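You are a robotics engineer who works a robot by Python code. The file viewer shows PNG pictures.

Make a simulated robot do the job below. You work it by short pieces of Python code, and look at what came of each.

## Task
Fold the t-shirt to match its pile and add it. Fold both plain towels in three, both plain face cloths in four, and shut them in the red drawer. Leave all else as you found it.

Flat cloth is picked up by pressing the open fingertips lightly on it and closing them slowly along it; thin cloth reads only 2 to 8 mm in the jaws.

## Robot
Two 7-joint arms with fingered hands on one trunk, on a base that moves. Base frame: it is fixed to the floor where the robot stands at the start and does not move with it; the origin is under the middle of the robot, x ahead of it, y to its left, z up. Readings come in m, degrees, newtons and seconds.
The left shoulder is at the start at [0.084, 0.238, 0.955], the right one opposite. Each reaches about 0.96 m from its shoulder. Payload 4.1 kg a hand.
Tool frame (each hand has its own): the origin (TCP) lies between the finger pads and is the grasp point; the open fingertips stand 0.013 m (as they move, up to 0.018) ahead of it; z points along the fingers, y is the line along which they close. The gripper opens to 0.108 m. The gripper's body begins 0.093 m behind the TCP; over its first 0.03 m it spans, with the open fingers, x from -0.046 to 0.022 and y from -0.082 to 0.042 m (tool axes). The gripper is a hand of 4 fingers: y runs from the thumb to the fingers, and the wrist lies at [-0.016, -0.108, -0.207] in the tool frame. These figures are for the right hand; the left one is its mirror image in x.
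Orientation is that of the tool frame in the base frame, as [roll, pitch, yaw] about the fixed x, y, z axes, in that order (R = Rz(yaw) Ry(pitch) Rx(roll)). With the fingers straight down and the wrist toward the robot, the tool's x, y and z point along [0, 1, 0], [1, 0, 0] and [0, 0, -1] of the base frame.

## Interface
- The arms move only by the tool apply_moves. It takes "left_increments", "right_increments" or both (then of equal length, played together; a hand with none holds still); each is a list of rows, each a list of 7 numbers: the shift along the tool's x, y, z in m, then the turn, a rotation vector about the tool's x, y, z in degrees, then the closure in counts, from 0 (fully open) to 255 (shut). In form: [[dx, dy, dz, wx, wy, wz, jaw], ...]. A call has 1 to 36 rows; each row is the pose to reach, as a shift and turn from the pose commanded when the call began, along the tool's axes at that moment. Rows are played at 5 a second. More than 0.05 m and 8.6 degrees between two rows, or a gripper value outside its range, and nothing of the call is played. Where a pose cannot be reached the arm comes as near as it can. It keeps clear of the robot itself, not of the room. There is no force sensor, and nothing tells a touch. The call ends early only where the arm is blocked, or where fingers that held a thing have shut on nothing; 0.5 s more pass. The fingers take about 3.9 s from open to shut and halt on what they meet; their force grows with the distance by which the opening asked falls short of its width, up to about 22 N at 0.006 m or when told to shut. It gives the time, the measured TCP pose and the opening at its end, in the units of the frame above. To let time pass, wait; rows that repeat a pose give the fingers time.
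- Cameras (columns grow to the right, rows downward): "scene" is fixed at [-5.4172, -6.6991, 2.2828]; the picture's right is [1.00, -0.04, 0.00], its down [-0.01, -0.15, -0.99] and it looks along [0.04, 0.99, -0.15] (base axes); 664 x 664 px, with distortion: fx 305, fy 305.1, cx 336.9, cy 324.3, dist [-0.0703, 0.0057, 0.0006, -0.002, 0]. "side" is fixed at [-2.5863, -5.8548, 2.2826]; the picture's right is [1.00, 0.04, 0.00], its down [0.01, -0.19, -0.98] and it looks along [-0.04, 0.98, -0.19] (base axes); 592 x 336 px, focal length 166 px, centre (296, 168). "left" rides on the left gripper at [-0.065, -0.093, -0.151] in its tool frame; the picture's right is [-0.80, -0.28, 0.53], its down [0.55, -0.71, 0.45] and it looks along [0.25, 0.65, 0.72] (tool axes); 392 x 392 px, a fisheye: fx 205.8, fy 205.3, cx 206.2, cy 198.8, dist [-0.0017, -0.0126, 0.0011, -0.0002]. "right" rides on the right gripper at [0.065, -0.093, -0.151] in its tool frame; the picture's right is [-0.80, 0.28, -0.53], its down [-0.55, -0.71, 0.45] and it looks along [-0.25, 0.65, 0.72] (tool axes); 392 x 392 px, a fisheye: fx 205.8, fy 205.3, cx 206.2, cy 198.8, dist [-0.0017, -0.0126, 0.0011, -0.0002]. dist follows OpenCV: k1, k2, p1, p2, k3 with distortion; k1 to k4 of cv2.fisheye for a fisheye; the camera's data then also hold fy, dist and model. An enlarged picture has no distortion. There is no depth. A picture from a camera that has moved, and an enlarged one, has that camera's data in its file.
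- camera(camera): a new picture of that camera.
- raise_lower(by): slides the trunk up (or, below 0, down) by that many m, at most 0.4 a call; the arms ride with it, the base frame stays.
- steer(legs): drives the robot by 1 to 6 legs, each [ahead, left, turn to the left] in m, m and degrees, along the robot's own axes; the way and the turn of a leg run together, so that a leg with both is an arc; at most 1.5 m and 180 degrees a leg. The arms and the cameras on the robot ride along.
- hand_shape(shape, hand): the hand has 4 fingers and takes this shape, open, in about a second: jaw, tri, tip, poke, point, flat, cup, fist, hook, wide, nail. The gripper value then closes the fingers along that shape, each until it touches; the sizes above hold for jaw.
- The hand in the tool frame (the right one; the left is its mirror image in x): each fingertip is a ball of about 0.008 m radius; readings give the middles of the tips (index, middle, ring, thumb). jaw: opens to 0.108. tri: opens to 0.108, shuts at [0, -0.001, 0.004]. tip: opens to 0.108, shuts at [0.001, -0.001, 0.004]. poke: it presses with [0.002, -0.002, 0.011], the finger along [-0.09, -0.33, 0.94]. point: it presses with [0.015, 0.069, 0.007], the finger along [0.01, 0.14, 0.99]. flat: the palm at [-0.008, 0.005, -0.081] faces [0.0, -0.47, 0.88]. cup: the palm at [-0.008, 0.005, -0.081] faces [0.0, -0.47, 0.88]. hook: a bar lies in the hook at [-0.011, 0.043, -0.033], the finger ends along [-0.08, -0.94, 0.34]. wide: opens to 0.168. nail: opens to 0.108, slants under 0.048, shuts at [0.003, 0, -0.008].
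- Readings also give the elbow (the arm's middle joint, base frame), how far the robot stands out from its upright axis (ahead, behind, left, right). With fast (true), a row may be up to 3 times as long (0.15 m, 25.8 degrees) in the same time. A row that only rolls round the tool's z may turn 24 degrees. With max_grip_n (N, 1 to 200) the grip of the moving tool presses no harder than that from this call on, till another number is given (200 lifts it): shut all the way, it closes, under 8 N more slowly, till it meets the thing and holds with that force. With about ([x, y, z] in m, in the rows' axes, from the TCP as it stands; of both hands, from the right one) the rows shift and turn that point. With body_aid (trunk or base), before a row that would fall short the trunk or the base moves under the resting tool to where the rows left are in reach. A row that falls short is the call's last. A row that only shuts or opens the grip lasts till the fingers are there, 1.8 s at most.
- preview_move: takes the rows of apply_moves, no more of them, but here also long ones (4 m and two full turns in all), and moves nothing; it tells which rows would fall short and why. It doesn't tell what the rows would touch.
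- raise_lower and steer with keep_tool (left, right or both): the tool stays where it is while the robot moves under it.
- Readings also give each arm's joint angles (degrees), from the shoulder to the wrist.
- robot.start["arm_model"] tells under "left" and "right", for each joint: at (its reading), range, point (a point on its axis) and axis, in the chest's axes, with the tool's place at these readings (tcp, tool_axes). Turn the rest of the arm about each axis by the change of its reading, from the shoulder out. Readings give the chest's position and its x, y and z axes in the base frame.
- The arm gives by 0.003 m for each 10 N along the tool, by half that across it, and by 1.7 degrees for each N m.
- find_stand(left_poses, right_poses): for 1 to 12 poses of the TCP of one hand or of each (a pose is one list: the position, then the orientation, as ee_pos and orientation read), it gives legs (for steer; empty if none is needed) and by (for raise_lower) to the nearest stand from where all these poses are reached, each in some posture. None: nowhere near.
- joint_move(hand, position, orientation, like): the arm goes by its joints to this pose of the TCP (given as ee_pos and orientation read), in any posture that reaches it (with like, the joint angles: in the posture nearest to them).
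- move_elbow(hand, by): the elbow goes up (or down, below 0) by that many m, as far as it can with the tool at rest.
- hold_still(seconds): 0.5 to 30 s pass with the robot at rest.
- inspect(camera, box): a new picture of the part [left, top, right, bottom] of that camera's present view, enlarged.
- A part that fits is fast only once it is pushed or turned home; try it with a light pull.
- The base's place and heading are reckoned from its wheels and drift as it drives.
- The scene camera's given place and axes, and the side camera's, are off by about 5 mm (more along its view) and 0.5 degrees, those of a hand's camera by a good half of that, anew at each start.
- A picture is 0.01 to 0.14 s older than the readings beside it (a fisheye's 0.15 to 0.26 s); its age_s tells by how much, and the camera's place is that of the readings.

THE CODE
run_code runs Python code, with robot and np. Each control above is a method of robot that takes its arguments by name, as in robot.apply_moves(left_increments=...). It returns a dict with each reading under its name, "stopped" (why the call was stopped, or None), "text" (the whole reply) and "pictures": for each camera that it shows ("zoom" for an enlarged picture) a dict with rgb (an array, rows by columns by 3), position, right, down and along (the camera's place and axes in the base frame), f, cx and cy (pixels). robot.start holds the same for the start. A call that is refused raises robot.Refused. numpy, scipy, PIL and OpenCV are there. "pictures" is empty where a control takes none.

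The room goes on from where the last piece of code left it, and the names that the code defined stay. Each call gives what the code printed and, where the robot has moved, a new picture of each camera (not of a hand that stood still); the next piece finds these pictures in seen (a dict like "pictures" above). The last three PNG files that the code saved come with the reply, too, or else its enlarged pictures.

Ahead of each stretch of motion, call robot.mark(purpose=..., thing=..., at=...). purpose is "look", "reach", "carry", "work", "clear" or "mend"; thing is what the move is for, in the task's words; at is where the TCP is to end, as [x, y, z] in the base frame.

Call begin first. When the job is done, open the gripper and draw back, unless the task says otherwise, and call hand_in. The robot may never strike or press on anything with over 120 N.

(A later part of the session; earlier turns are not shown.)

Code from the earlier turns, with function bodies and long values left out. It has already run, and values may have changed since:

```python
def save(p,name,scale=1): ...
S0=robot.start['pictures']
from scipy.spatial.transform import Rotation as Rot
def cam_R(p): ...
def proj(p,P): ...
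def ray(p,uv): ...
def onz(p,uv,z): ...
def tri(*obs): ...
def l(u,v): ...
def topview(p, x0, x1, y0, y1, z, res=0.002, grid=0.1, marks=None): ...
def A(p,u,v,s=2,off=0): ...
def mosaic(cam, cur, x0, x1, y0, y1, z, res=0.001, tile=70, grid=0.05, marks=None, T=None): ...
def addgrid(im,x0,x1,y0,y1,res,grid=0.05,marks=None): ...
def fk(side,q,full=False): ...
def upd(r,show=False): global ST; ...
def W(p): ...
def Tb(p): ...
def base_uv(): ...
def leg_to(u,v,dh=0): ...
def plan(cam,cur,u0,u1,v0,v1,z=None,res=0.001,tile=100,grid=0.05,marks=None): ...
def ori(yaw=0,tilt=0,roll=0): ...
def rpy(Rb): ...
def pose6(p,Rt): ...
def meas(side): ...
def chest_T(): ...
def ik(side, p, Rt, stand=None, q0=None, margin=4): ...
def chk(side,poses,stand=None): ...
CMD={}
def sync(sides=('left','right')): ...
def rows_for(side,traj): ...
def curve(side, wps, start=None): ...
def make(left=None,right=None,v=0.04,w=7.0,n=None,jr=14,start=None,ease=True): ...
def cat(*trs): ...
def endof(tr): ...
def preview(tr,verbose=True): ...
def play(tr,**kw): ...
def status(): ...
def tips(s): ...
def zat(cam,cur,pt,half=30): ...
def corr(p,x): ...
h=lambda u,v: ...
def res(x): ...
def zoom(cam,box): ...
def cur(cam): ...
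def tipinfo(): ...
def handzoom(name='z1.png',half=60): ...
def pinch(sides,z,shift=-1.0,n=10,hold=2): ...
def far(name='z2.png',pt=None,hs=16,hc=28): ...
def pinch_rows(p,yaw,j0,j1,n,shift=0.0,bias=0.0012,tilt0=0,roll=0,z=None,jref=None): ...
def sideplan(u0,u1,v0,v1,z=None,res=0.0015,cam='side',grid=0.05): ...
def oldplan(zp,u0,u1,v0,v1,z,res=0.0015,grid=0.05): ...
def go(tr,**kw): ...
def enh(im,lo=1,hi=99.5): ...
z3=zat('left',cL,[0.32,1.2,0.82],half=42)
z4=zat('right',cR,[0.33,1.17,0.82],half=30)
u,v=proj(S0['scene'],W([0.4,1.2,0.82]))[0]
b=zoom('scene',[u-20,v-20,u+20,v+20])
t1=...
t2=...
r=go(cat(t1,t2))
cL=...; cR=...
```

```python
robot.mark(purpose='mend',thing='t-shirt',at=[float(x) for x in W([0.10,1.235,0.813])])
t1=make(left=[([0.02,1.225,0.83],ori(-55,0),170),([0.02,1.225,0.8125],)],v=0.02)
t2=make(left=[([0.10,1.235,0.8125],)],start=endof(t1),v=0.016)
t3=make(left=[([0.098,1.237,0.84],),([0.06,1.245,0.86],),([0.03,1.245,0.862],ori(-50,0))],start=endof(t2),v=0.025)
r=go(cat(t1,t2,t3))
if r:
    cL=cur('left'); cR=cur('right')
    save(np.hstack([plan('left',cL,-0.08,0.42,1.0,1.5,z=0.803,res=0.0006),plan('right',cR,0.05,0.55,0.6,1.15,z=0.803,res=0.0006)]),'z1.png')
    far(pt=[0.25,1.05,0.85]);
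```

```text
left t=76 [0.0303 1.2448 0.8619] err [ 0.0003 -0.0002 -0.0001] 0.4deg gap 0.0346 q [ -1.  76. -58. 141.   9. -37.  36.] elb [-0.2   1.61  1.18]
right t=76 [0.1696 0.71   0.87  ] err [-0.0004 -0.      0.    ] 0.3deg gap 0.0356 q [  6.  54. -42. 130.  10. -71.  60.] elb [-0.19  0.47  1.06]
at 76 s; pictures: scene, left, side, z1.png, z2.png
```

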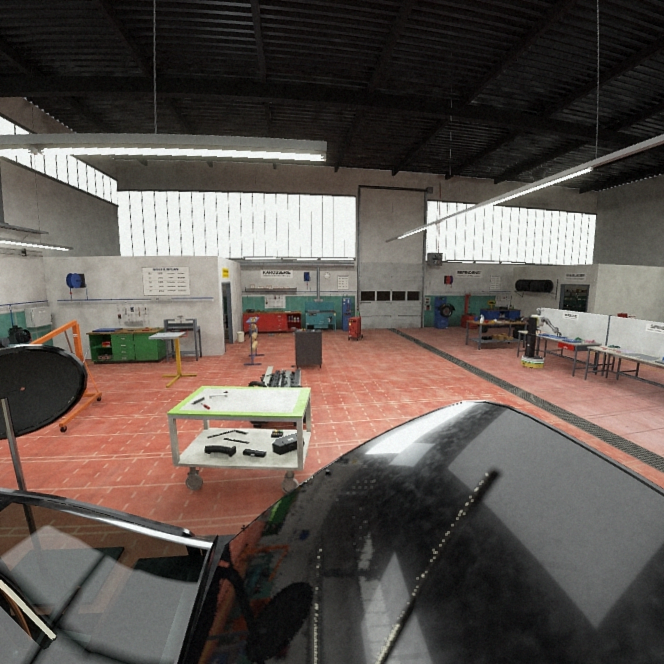

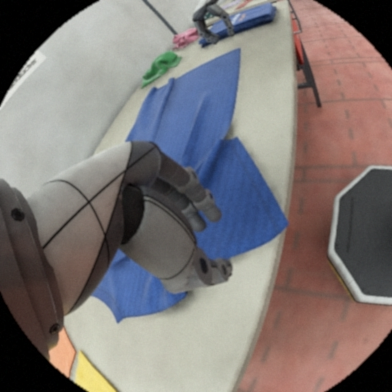

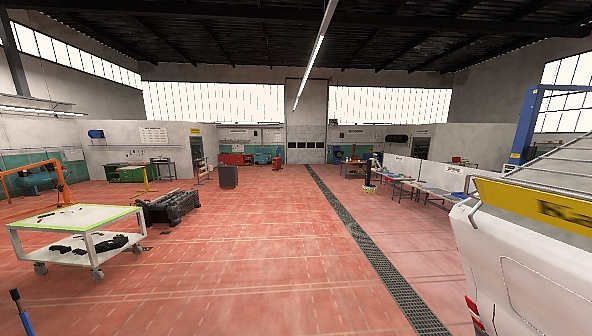

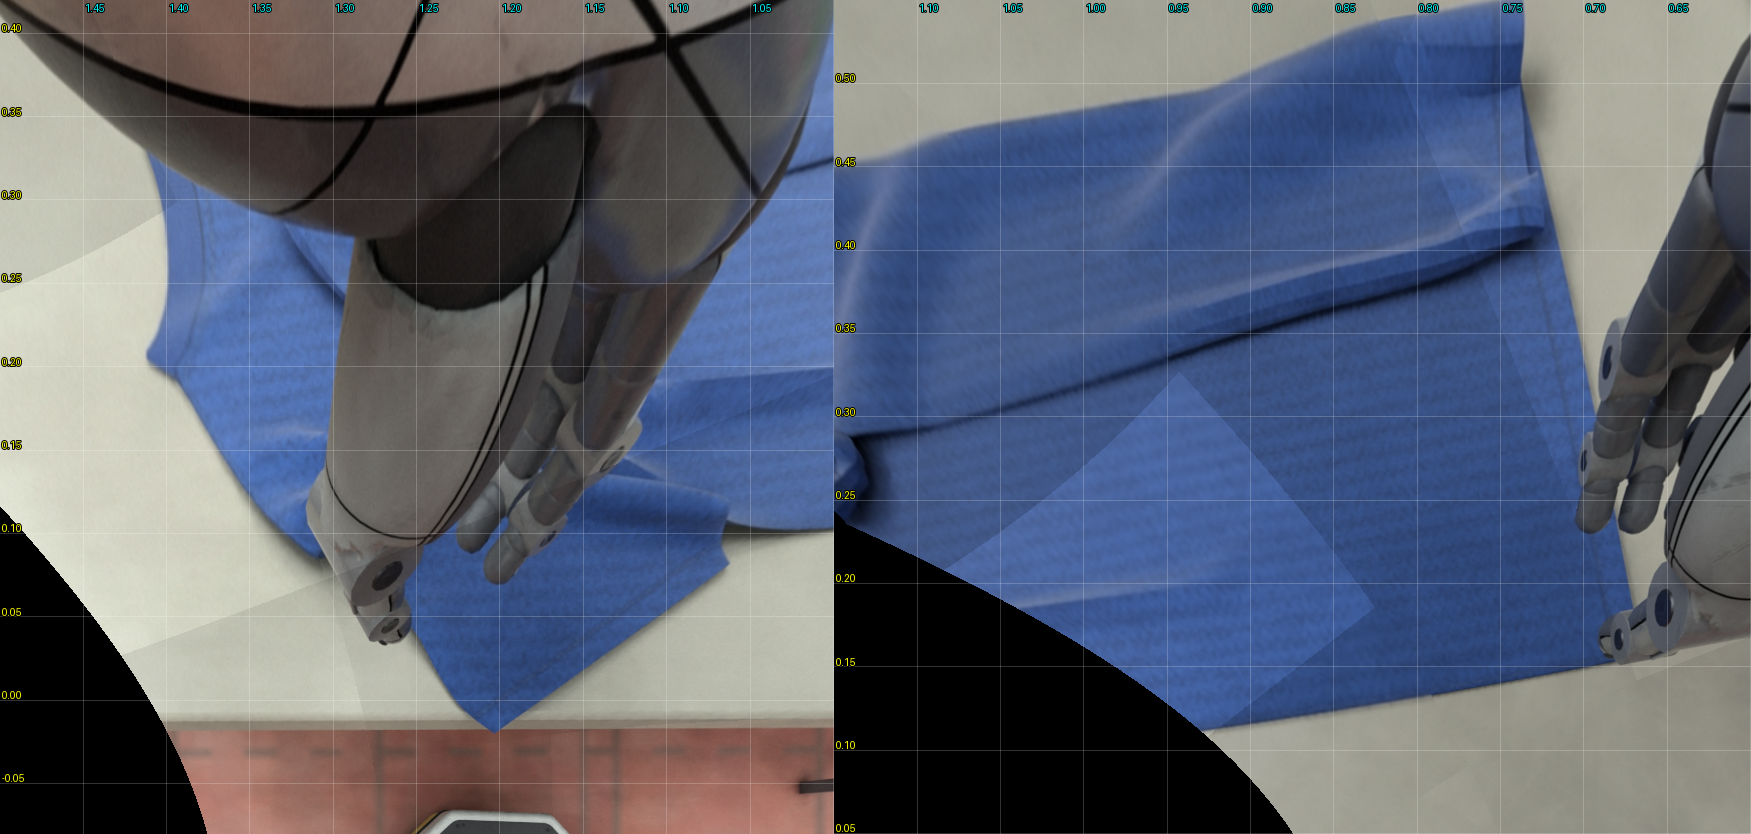

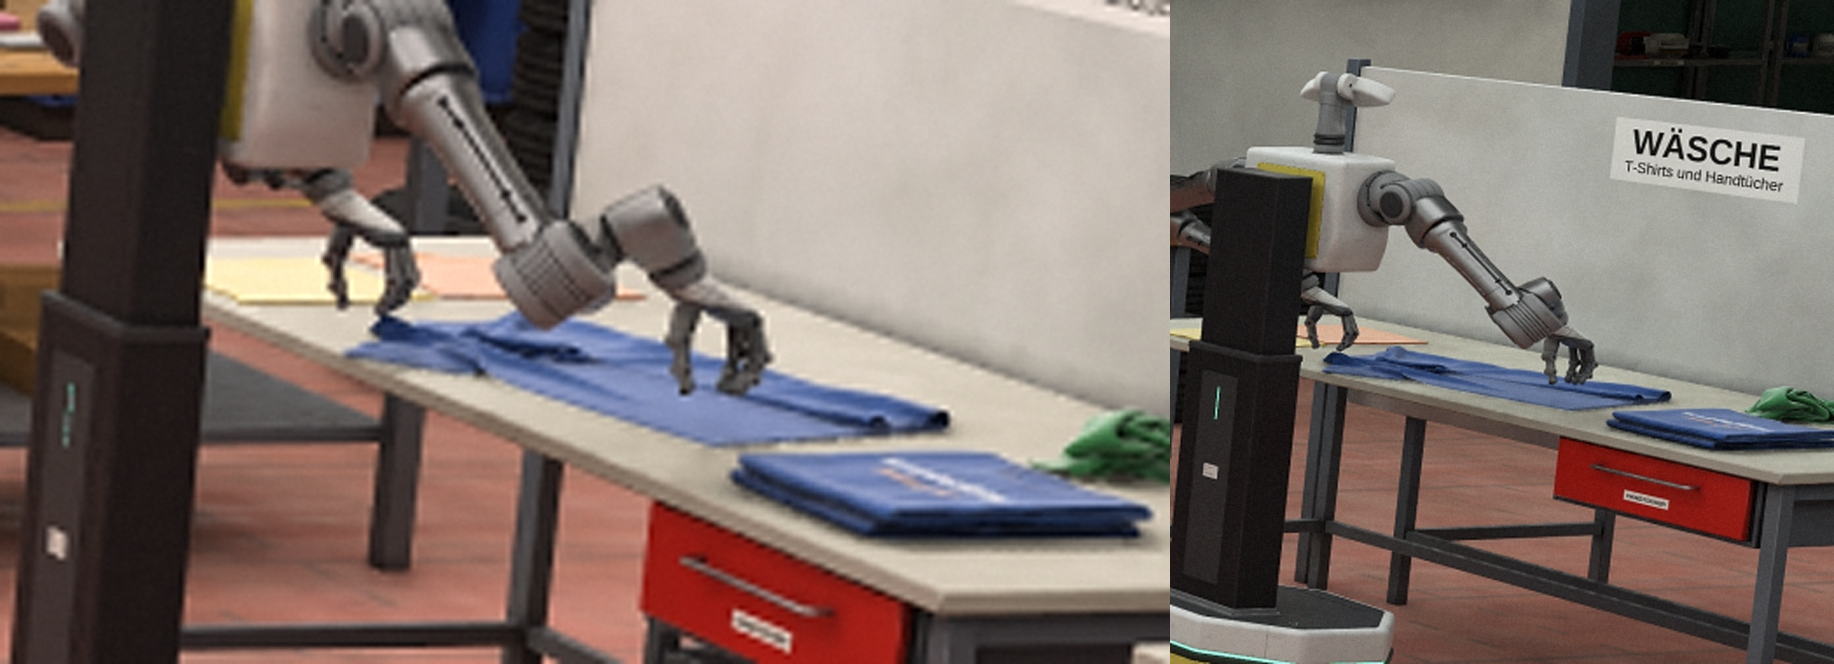

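```python
robot.mark(purpose='reach',thing='t-shirt',at=[float(x) for x in W([0.018,1.209,0.812])])
Hn=np.array([0.155,0.668,0]); en=np.array([0.985,0.174,0]); ea=np.array([-0.174,0.985,0])
def SH(n,a,z): return Hn+n*en+a*ea+[0,0,z]
pl=np.array([0.018,1.209,0.8112]); pr=SH(0.024,0.028,0.8112)
t1=make(left=[(pl+[0,0,0.018],ori(-55,1.6),168),(pl,)],right=[(pr+[0,0,0.018],ori(10,1.6),168),(pr,)],v=0.02)
t2={'left':pinch_rows(pl,-55,168,212,7,shift=0.5,bias=0.0016),'right':pinch_rows(pr,10,168,212,7,shift=0.5,bias=0.0016)}
r=go(cat(t1,t2)); tipinfo(); handzoom(half=45)
```

```text
left t=79 [0.0203 1.2045 0.813 ] err [-0.0003 -0.0007  0.0018] 0.3deg gap 0.0148 q [ -0.  68. -64. 134.   5. -34.  31.] elb [-0.2   1.59  1.13]
right t=79 [0.1781 0.7003 0.8125] err [-0.0003 -0.0003  0.0013] 0.3deg gap 0.014 q [  4.  54. -45. 120.   8. -52.  53.] elb [-0.21  0.47  1.06]
left tips z [0.8029 0.803  0.8055 0.8037] tool [ 0.012   0.0027  0.0128  0.0027  0.0122  0.0002 -0.0088  0.0009]
right tips z [0.8012 0.8025 0.8054 0.803 ] tool [ 0.0118  0.0039  0.0132  0.0027  0.0106 -0.0003 -0.0065  0.0012]
at 79 s; pictures: scene, right, left, side, z1.png
```

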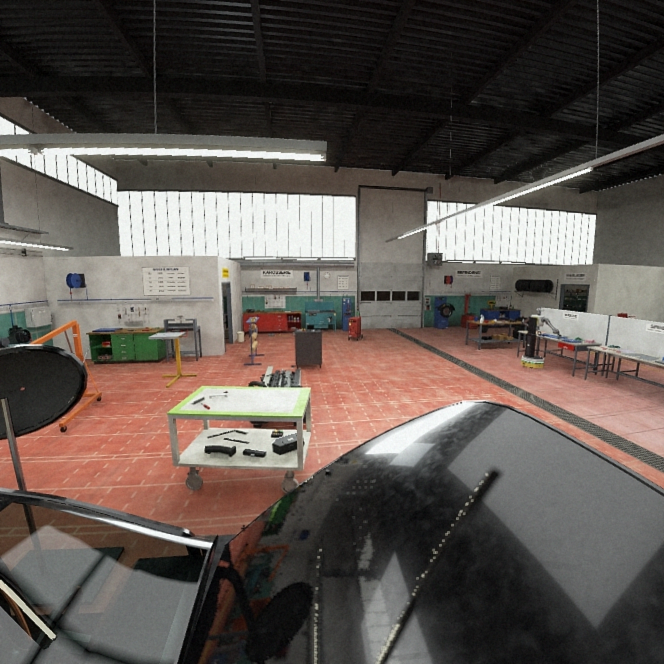

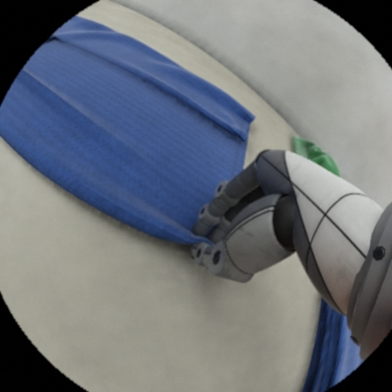

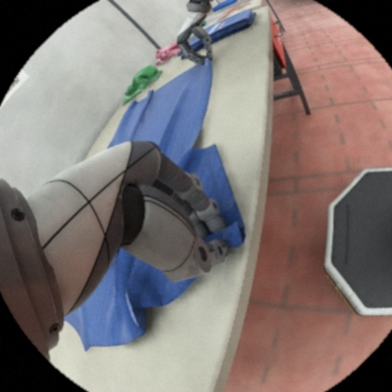

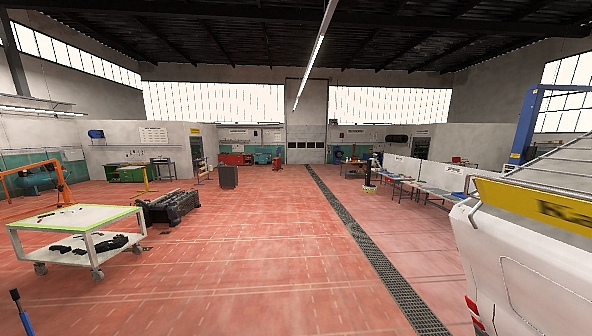

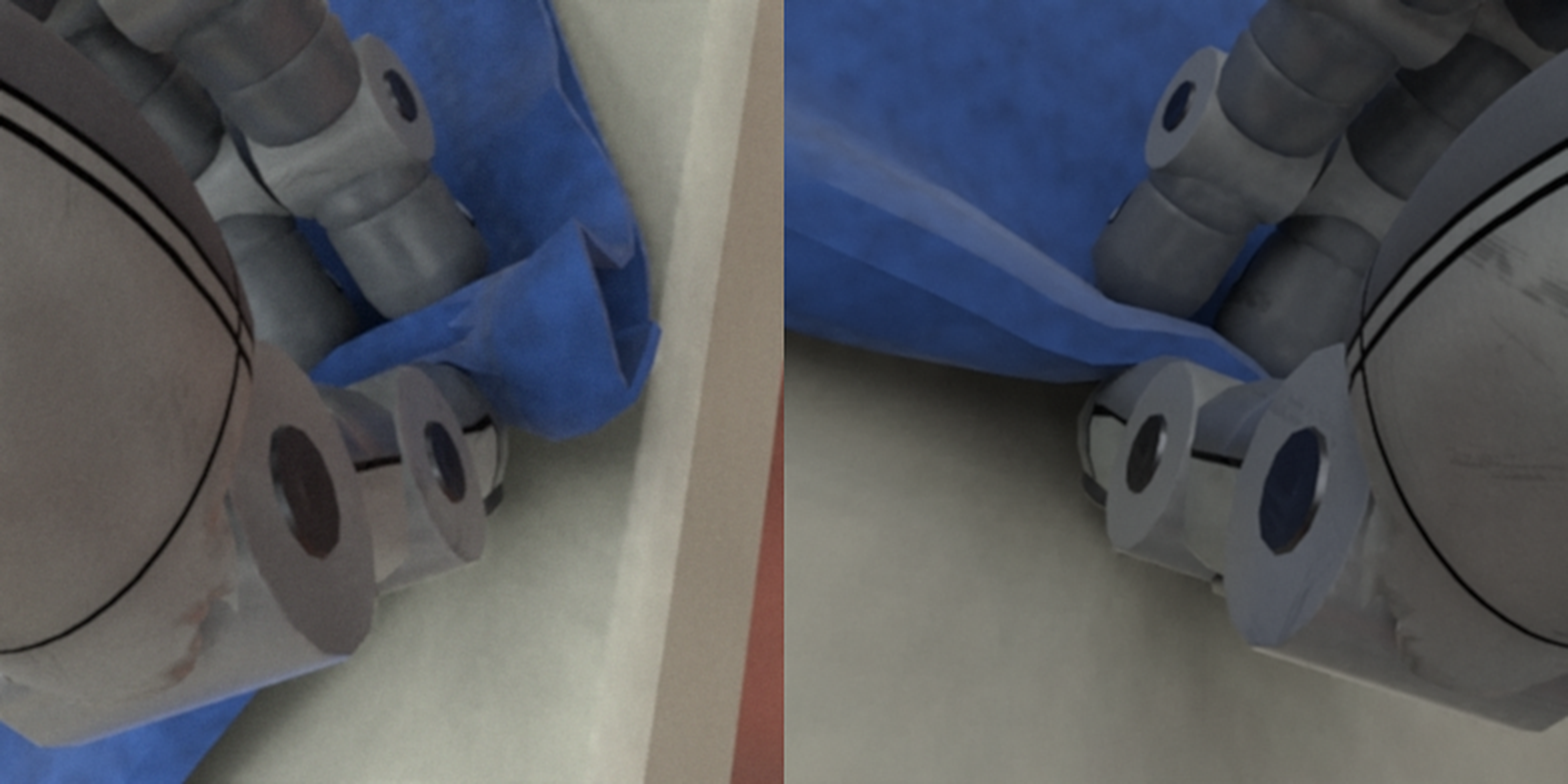

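```python
def shut(sides,js=(228,243,255,255)):
    return {s:[(CMD[s][0],CMD[s][1],j) for j in js] for s in sides}
def Ry(a): return Rot.from_euler('y',a,degrees=True).as_matrix()
def Rx(a): return Rot.from_euler('x',a,degrees=True).as_matrix()
robot.mark(purpose='work',thing='t-shirt',at=[float(x) for x in W(SH(0.32,0.528,0.84))])
t0=shut(('left','right'))
Lw=[([0.022,1.204,0.84],ori(-55,2)),(SH(-0.03,0.535,0.93),Ry(8)@ori(-58)),(SH(0.04,0.533,0.99),Ry(15)@ori(-62)),(SH(0.125,0.53,1.012),Ry(20)@ori(-68))]
Rw=[(SH(0.032,0.028,0.822),ori(10,2)),(SH(0.05,0.028,0.85),ori(10,-5)),(SH(0.075,0.028,0.868),ori(10,-12)),(SH(0.105,0.028,0.874),ori(10,-18))]
Lw2=[(SH(0.22,0.528,0.975),Ry(25)@ori(-72)),(SH(0.295,0.526,0.90),Ry(28)@ori(-78)),(SH(0.322,0.526,0.84),Ry(28)@ori(-80))]
Rw2=[(SH(0.135,0.028,0.864),ori(10,-24)),(SH(0.158,0.028,0.845),ori(10,-30)),(SH(0.168,0.028,0.828),ori(10,-30))]
t1=make(left=Lw,right=Rw,start=endof(t0),v=0.03); t2=make(left=Lw2,right=Rw2,start=endof(t1),v=0.028)
pv=preview(cat(t1,t2))
if 'every row' in pv['text']:
    r=go(cat(t0,t1)); far(pt=[0.25,1.05,0.88])
    cR=cur('right'); save(plan('right',cR,0.05,0.6,0.6,1.3,z=0.803,res=0.0008),'z1.png')
```

```text
25 rows; left hand would fall short: row 24, 25 (row 24: the arm is stretched; short by 0.016 m and 0.0 degrees; the last pose is in reach with the trunk moved by -0.05 m; with body_aid the robot looks for a place from which the rows are in reach)
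left fingertips at the last pose, as now bent (base frame): [[0.88, 1.11, 0.841], [0.895, 1.114, 0.832], [0.91, 1.121, 0.827], [0.881, 1.133, 0.84]]
right fingertips at the last pose, as now bent (base frame): [[0.878, 0.613, 0.819], [0.884, 0.596, 0.818], [0.888, 0.579, 0.823], [0.862, 0.601, 0.832]]
at 79 s; pictures: scene, side
```

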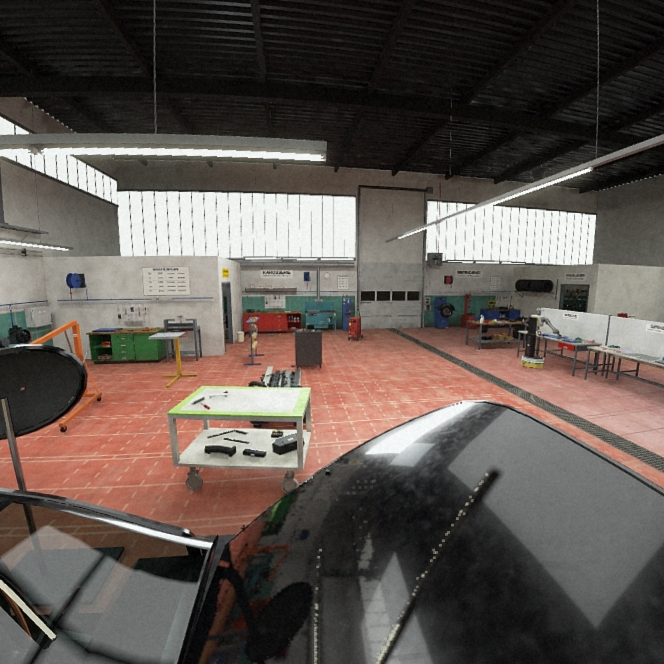

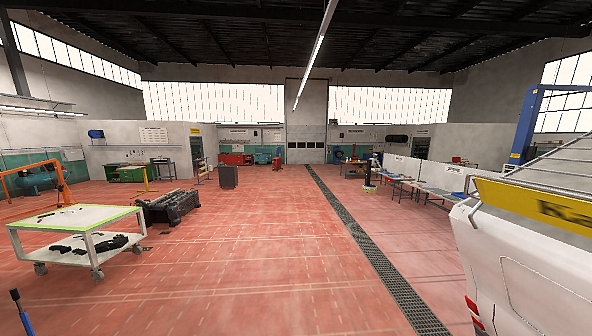

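```python
Lw2=[(SH(0.22,0.528,0.975),Ry(20)@ori(-68)),(SH(0.295,0.526,0.90),Ry(19)@ori(-66)),(SH(0.322,0.526,0.84),Ry(18)@ori(-64))]
t2=make(left=Lw2,right=Rw2,start=endof(t1),v=0.028)
pv=preview(cat(t1,t2))
if 'every row' in pv['text']:
    r=go(cat(t0,t1)); far(pt=[0.25,1.05,0.88])
    cR=cur('right'); save(plan('right',cR,0.05,0.6,0.6,1.3,z=0.803,res=0.0008),'z1.png')
```

```text
25 rows; every row is in reach
left fingertips at the last pose, as now bent (base frame): [[0.884, 1.109, 0.838], [0.899, 1.118, 0.833], [0.912, 1.129, 0.832], [0.878, 1.132, 0.84]]
right fingertips at the last pose, as now bent (base frame): [[0.878, 0.613, 0.819], [0.884, 0.596, 0.818], [0.888, 0.579, 0.823], [0.862, 0.601, 0.832]]
left t=84 [0.1852 1.2127 1.0124] err [-0.0007  0.0009  0.0004] 0.3deg gap 0.0008 q [  98.   74. -116.  122.  127.  -31.  -24.] elb [0.04 1.51 1.43]
right t=84 [0.2532 0.714  0.8743] err [-0.0003  0.0001  0.0003] 0.2deg gap 0.0047 q [ 31.  54. -49. 113.  44. -75.  45.] elb [-0.06  0.48  1.11]
at 85 s; pictures: scene, right, left, side, z2.png, z1.png
```

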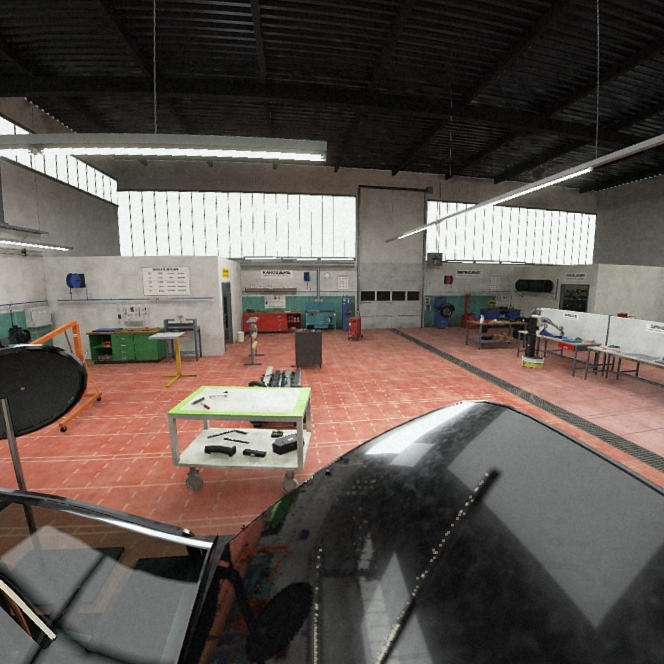

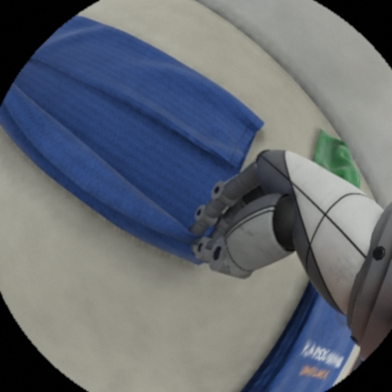

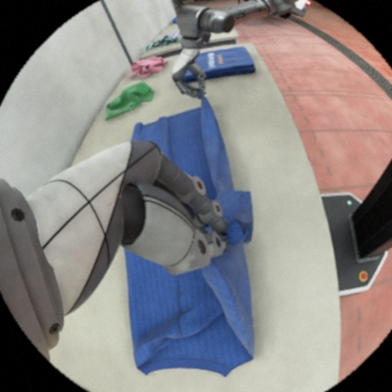

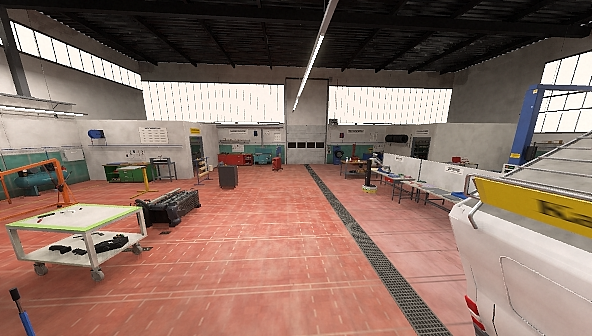

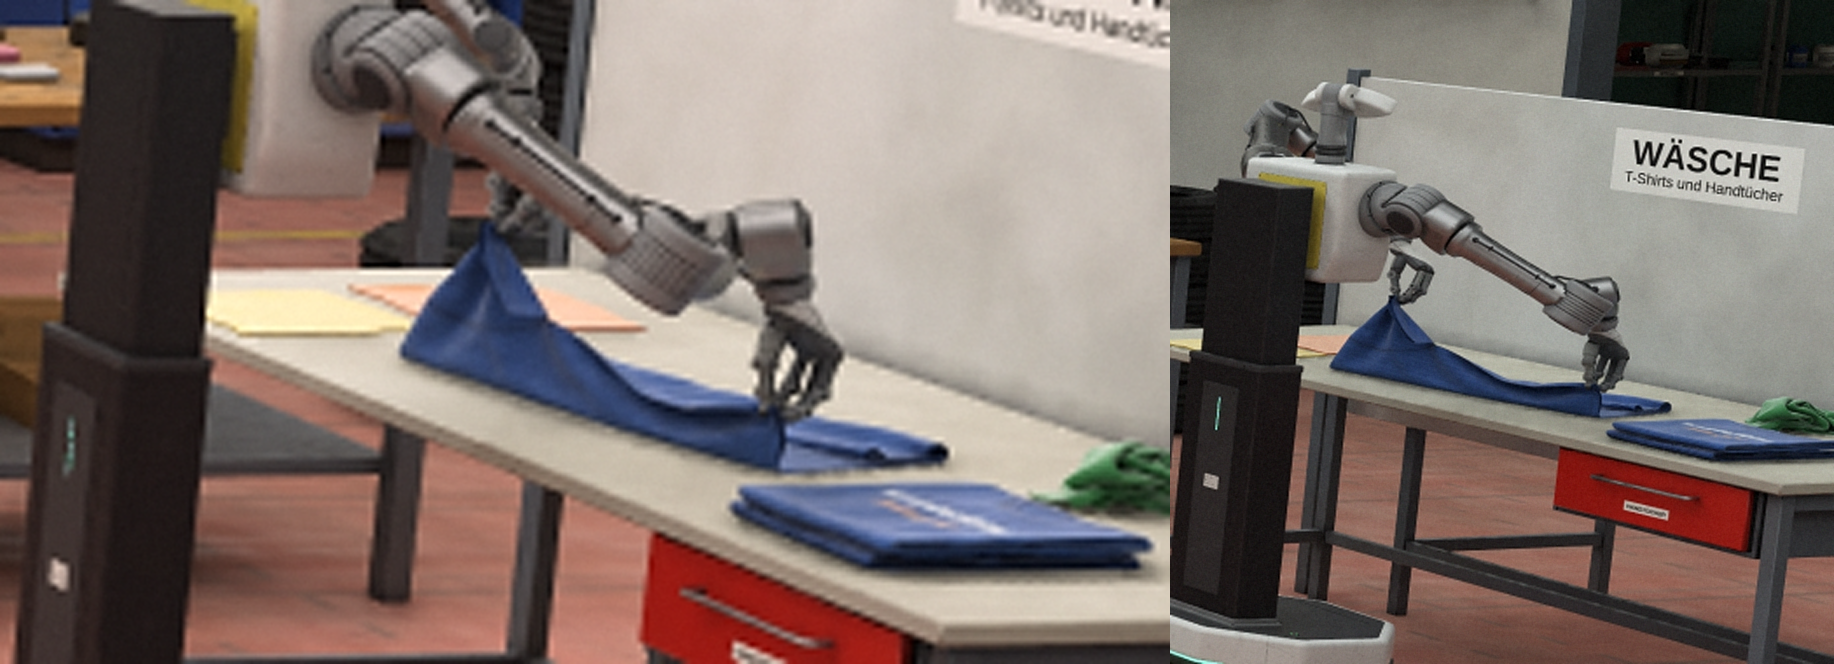

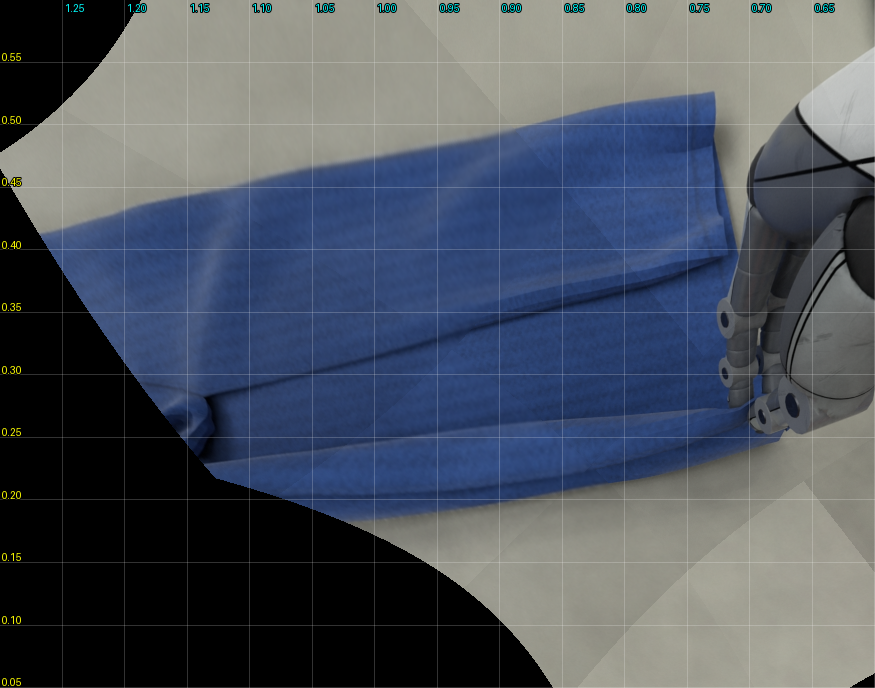

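```python
t2=make(left=Lw2,right=Rw2,v=0.028)
r=go(t2); far(pt=[0.25,1.05,0.88])
cL=cur('left'); cR=cur('right')
save(np.hstack([plan('left',cL,0.0,0.6,0.9,1.5,z=0.808,res=0.0008),plan('right',cR,0.0,0.6,0.6,1.3,z=0.808,res=0.0008)]),'z1.png')
```

```text
left t=88 [0.3811 1.2416 0.8409] err [ 0.0005 -0.0005  0.0009] 0.2deg gap 0.0 q [ 71.  45. -96.  60. 137. -49. -53.] elb [0.13 1.41 1.25]
right t=88 [0.3147 0.725  0.829 ] err [-0.0009  0.0002  0.001 ] 0.4deg gap 0.0042 q [ 43.  42. -54.  87.  55. -78.  35.] elb [0.02 0.55 1.11]
at 88 s; pictures: scene, right, left, side, z2.png, z1.png
```

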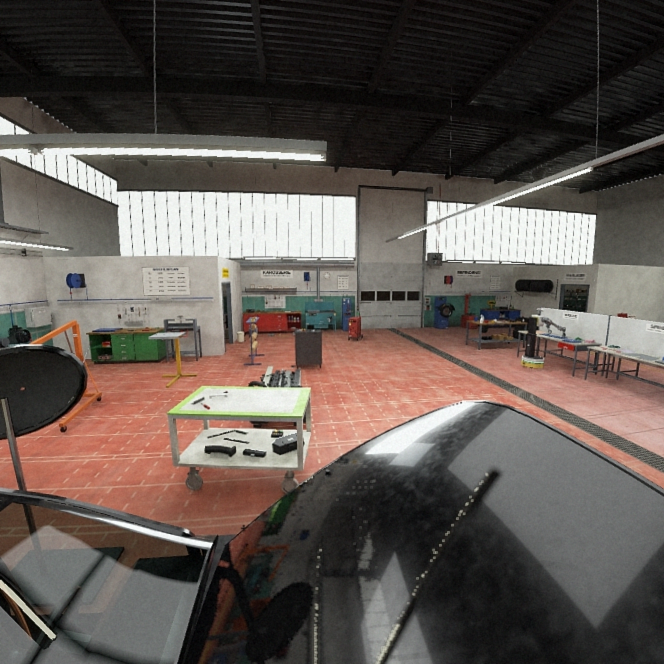

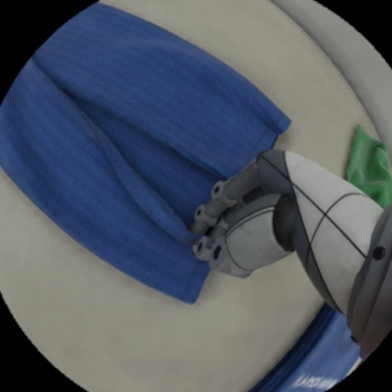

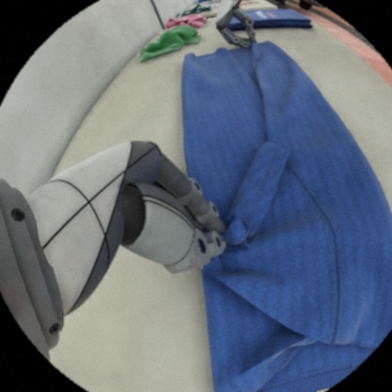

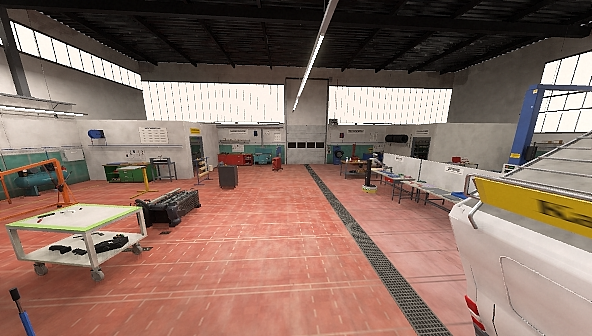

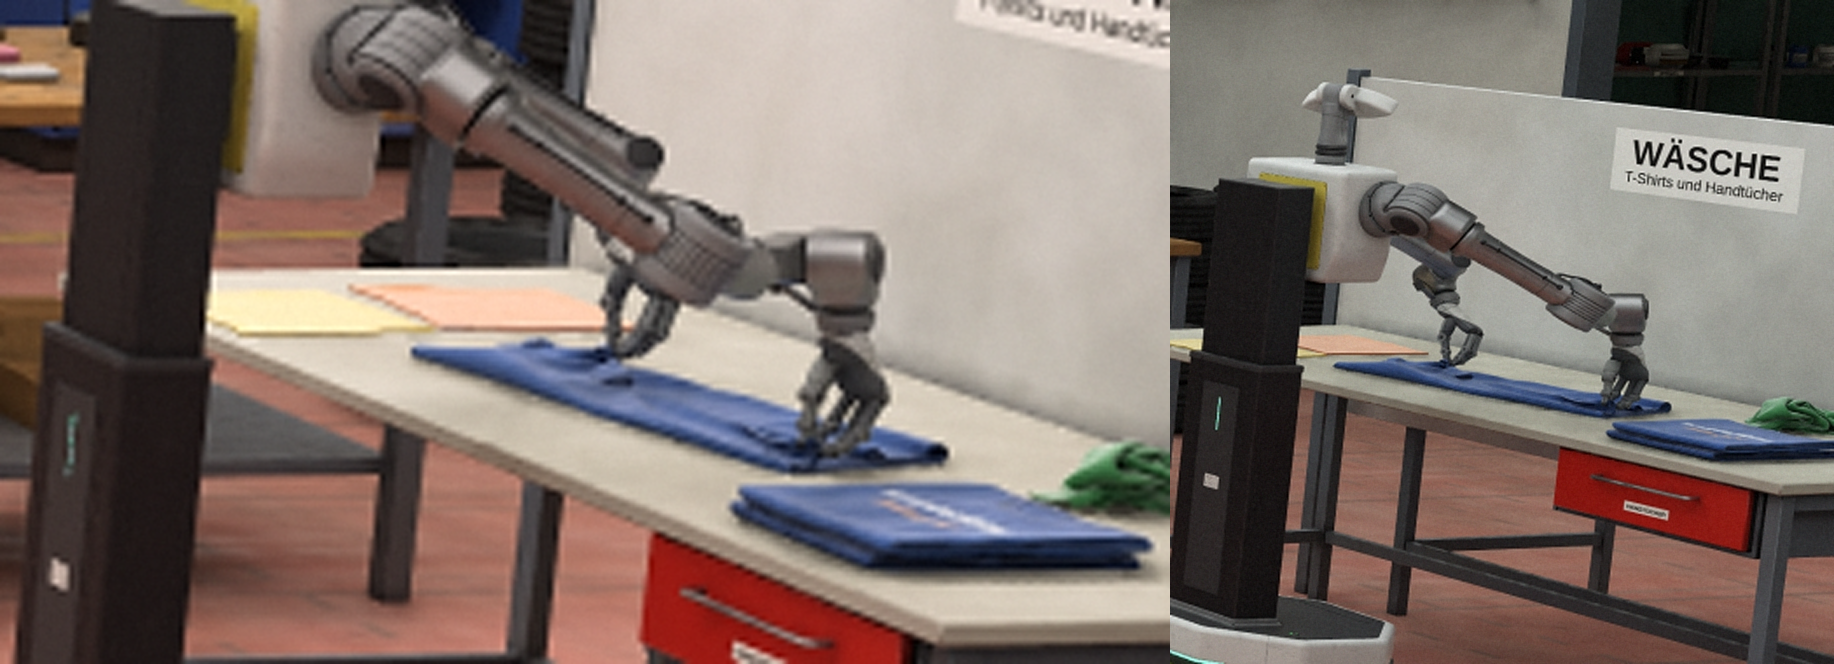

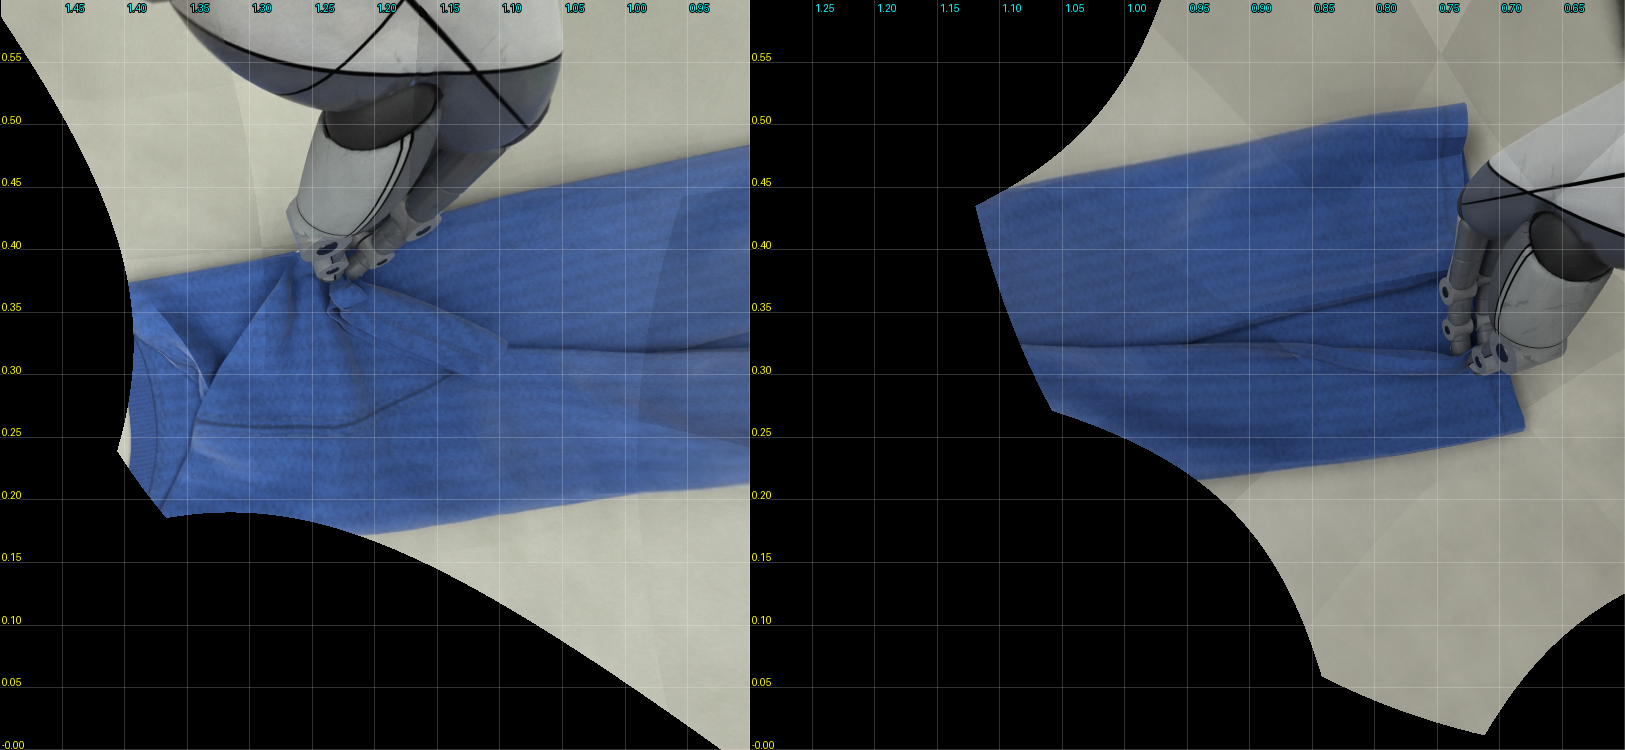

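```python
robot.mark(purpose='clear',thing='t-shirt',at=[float(x) for x in W([0.25,1.33,1.0])])
Lw=[(SH(0.325,0.526,0.84),Ry(15)@ori(-62),195),(SH(0.33,0.53,0.87),Ry(10)@ori(-55),170),([0.32,1.31,0.95],ori(-35,-5),150),([0.25,1.38,1.02],ori(-15,-10),135)]
Rw=[(SH(0.182,0.028,0.829),ori(10,-15),195),(SH(0.215,0.028,0.835),ori(10,-5),175),([0.35,0.72,0.92],ori(5,-5),150),([0.30,0.70,1.02],ori(5,-10),135)]
r=go(make(left=Lw,right=Rw,v=0.035))
cL=cur('left'); cR=cur('right')
save(np.hstack([plan('left',cL,0.0,0.6,0.85,1.55,z=0.81,res=0.0008),plan('right',cR,0.0,0.6,0.6,1.3,z=0.81,res=0.0008)]),'z1.png'); far(pt=[0.3,1.05,0.85]);
```

```text
NOT PLAYED 16 left hand would fall short: row 12, 13, 14, 15, 16 (row 12: joint 3, 5 at its end (1 is at the shoulder); short by 0.029 m and 5.0 degrees; another posture of the arm reaches the last pose; with body_aid the robot looks for a place from which the rows are in reach)
left
at 88 s; pictures: scene, side, z1.png, z2.png
```

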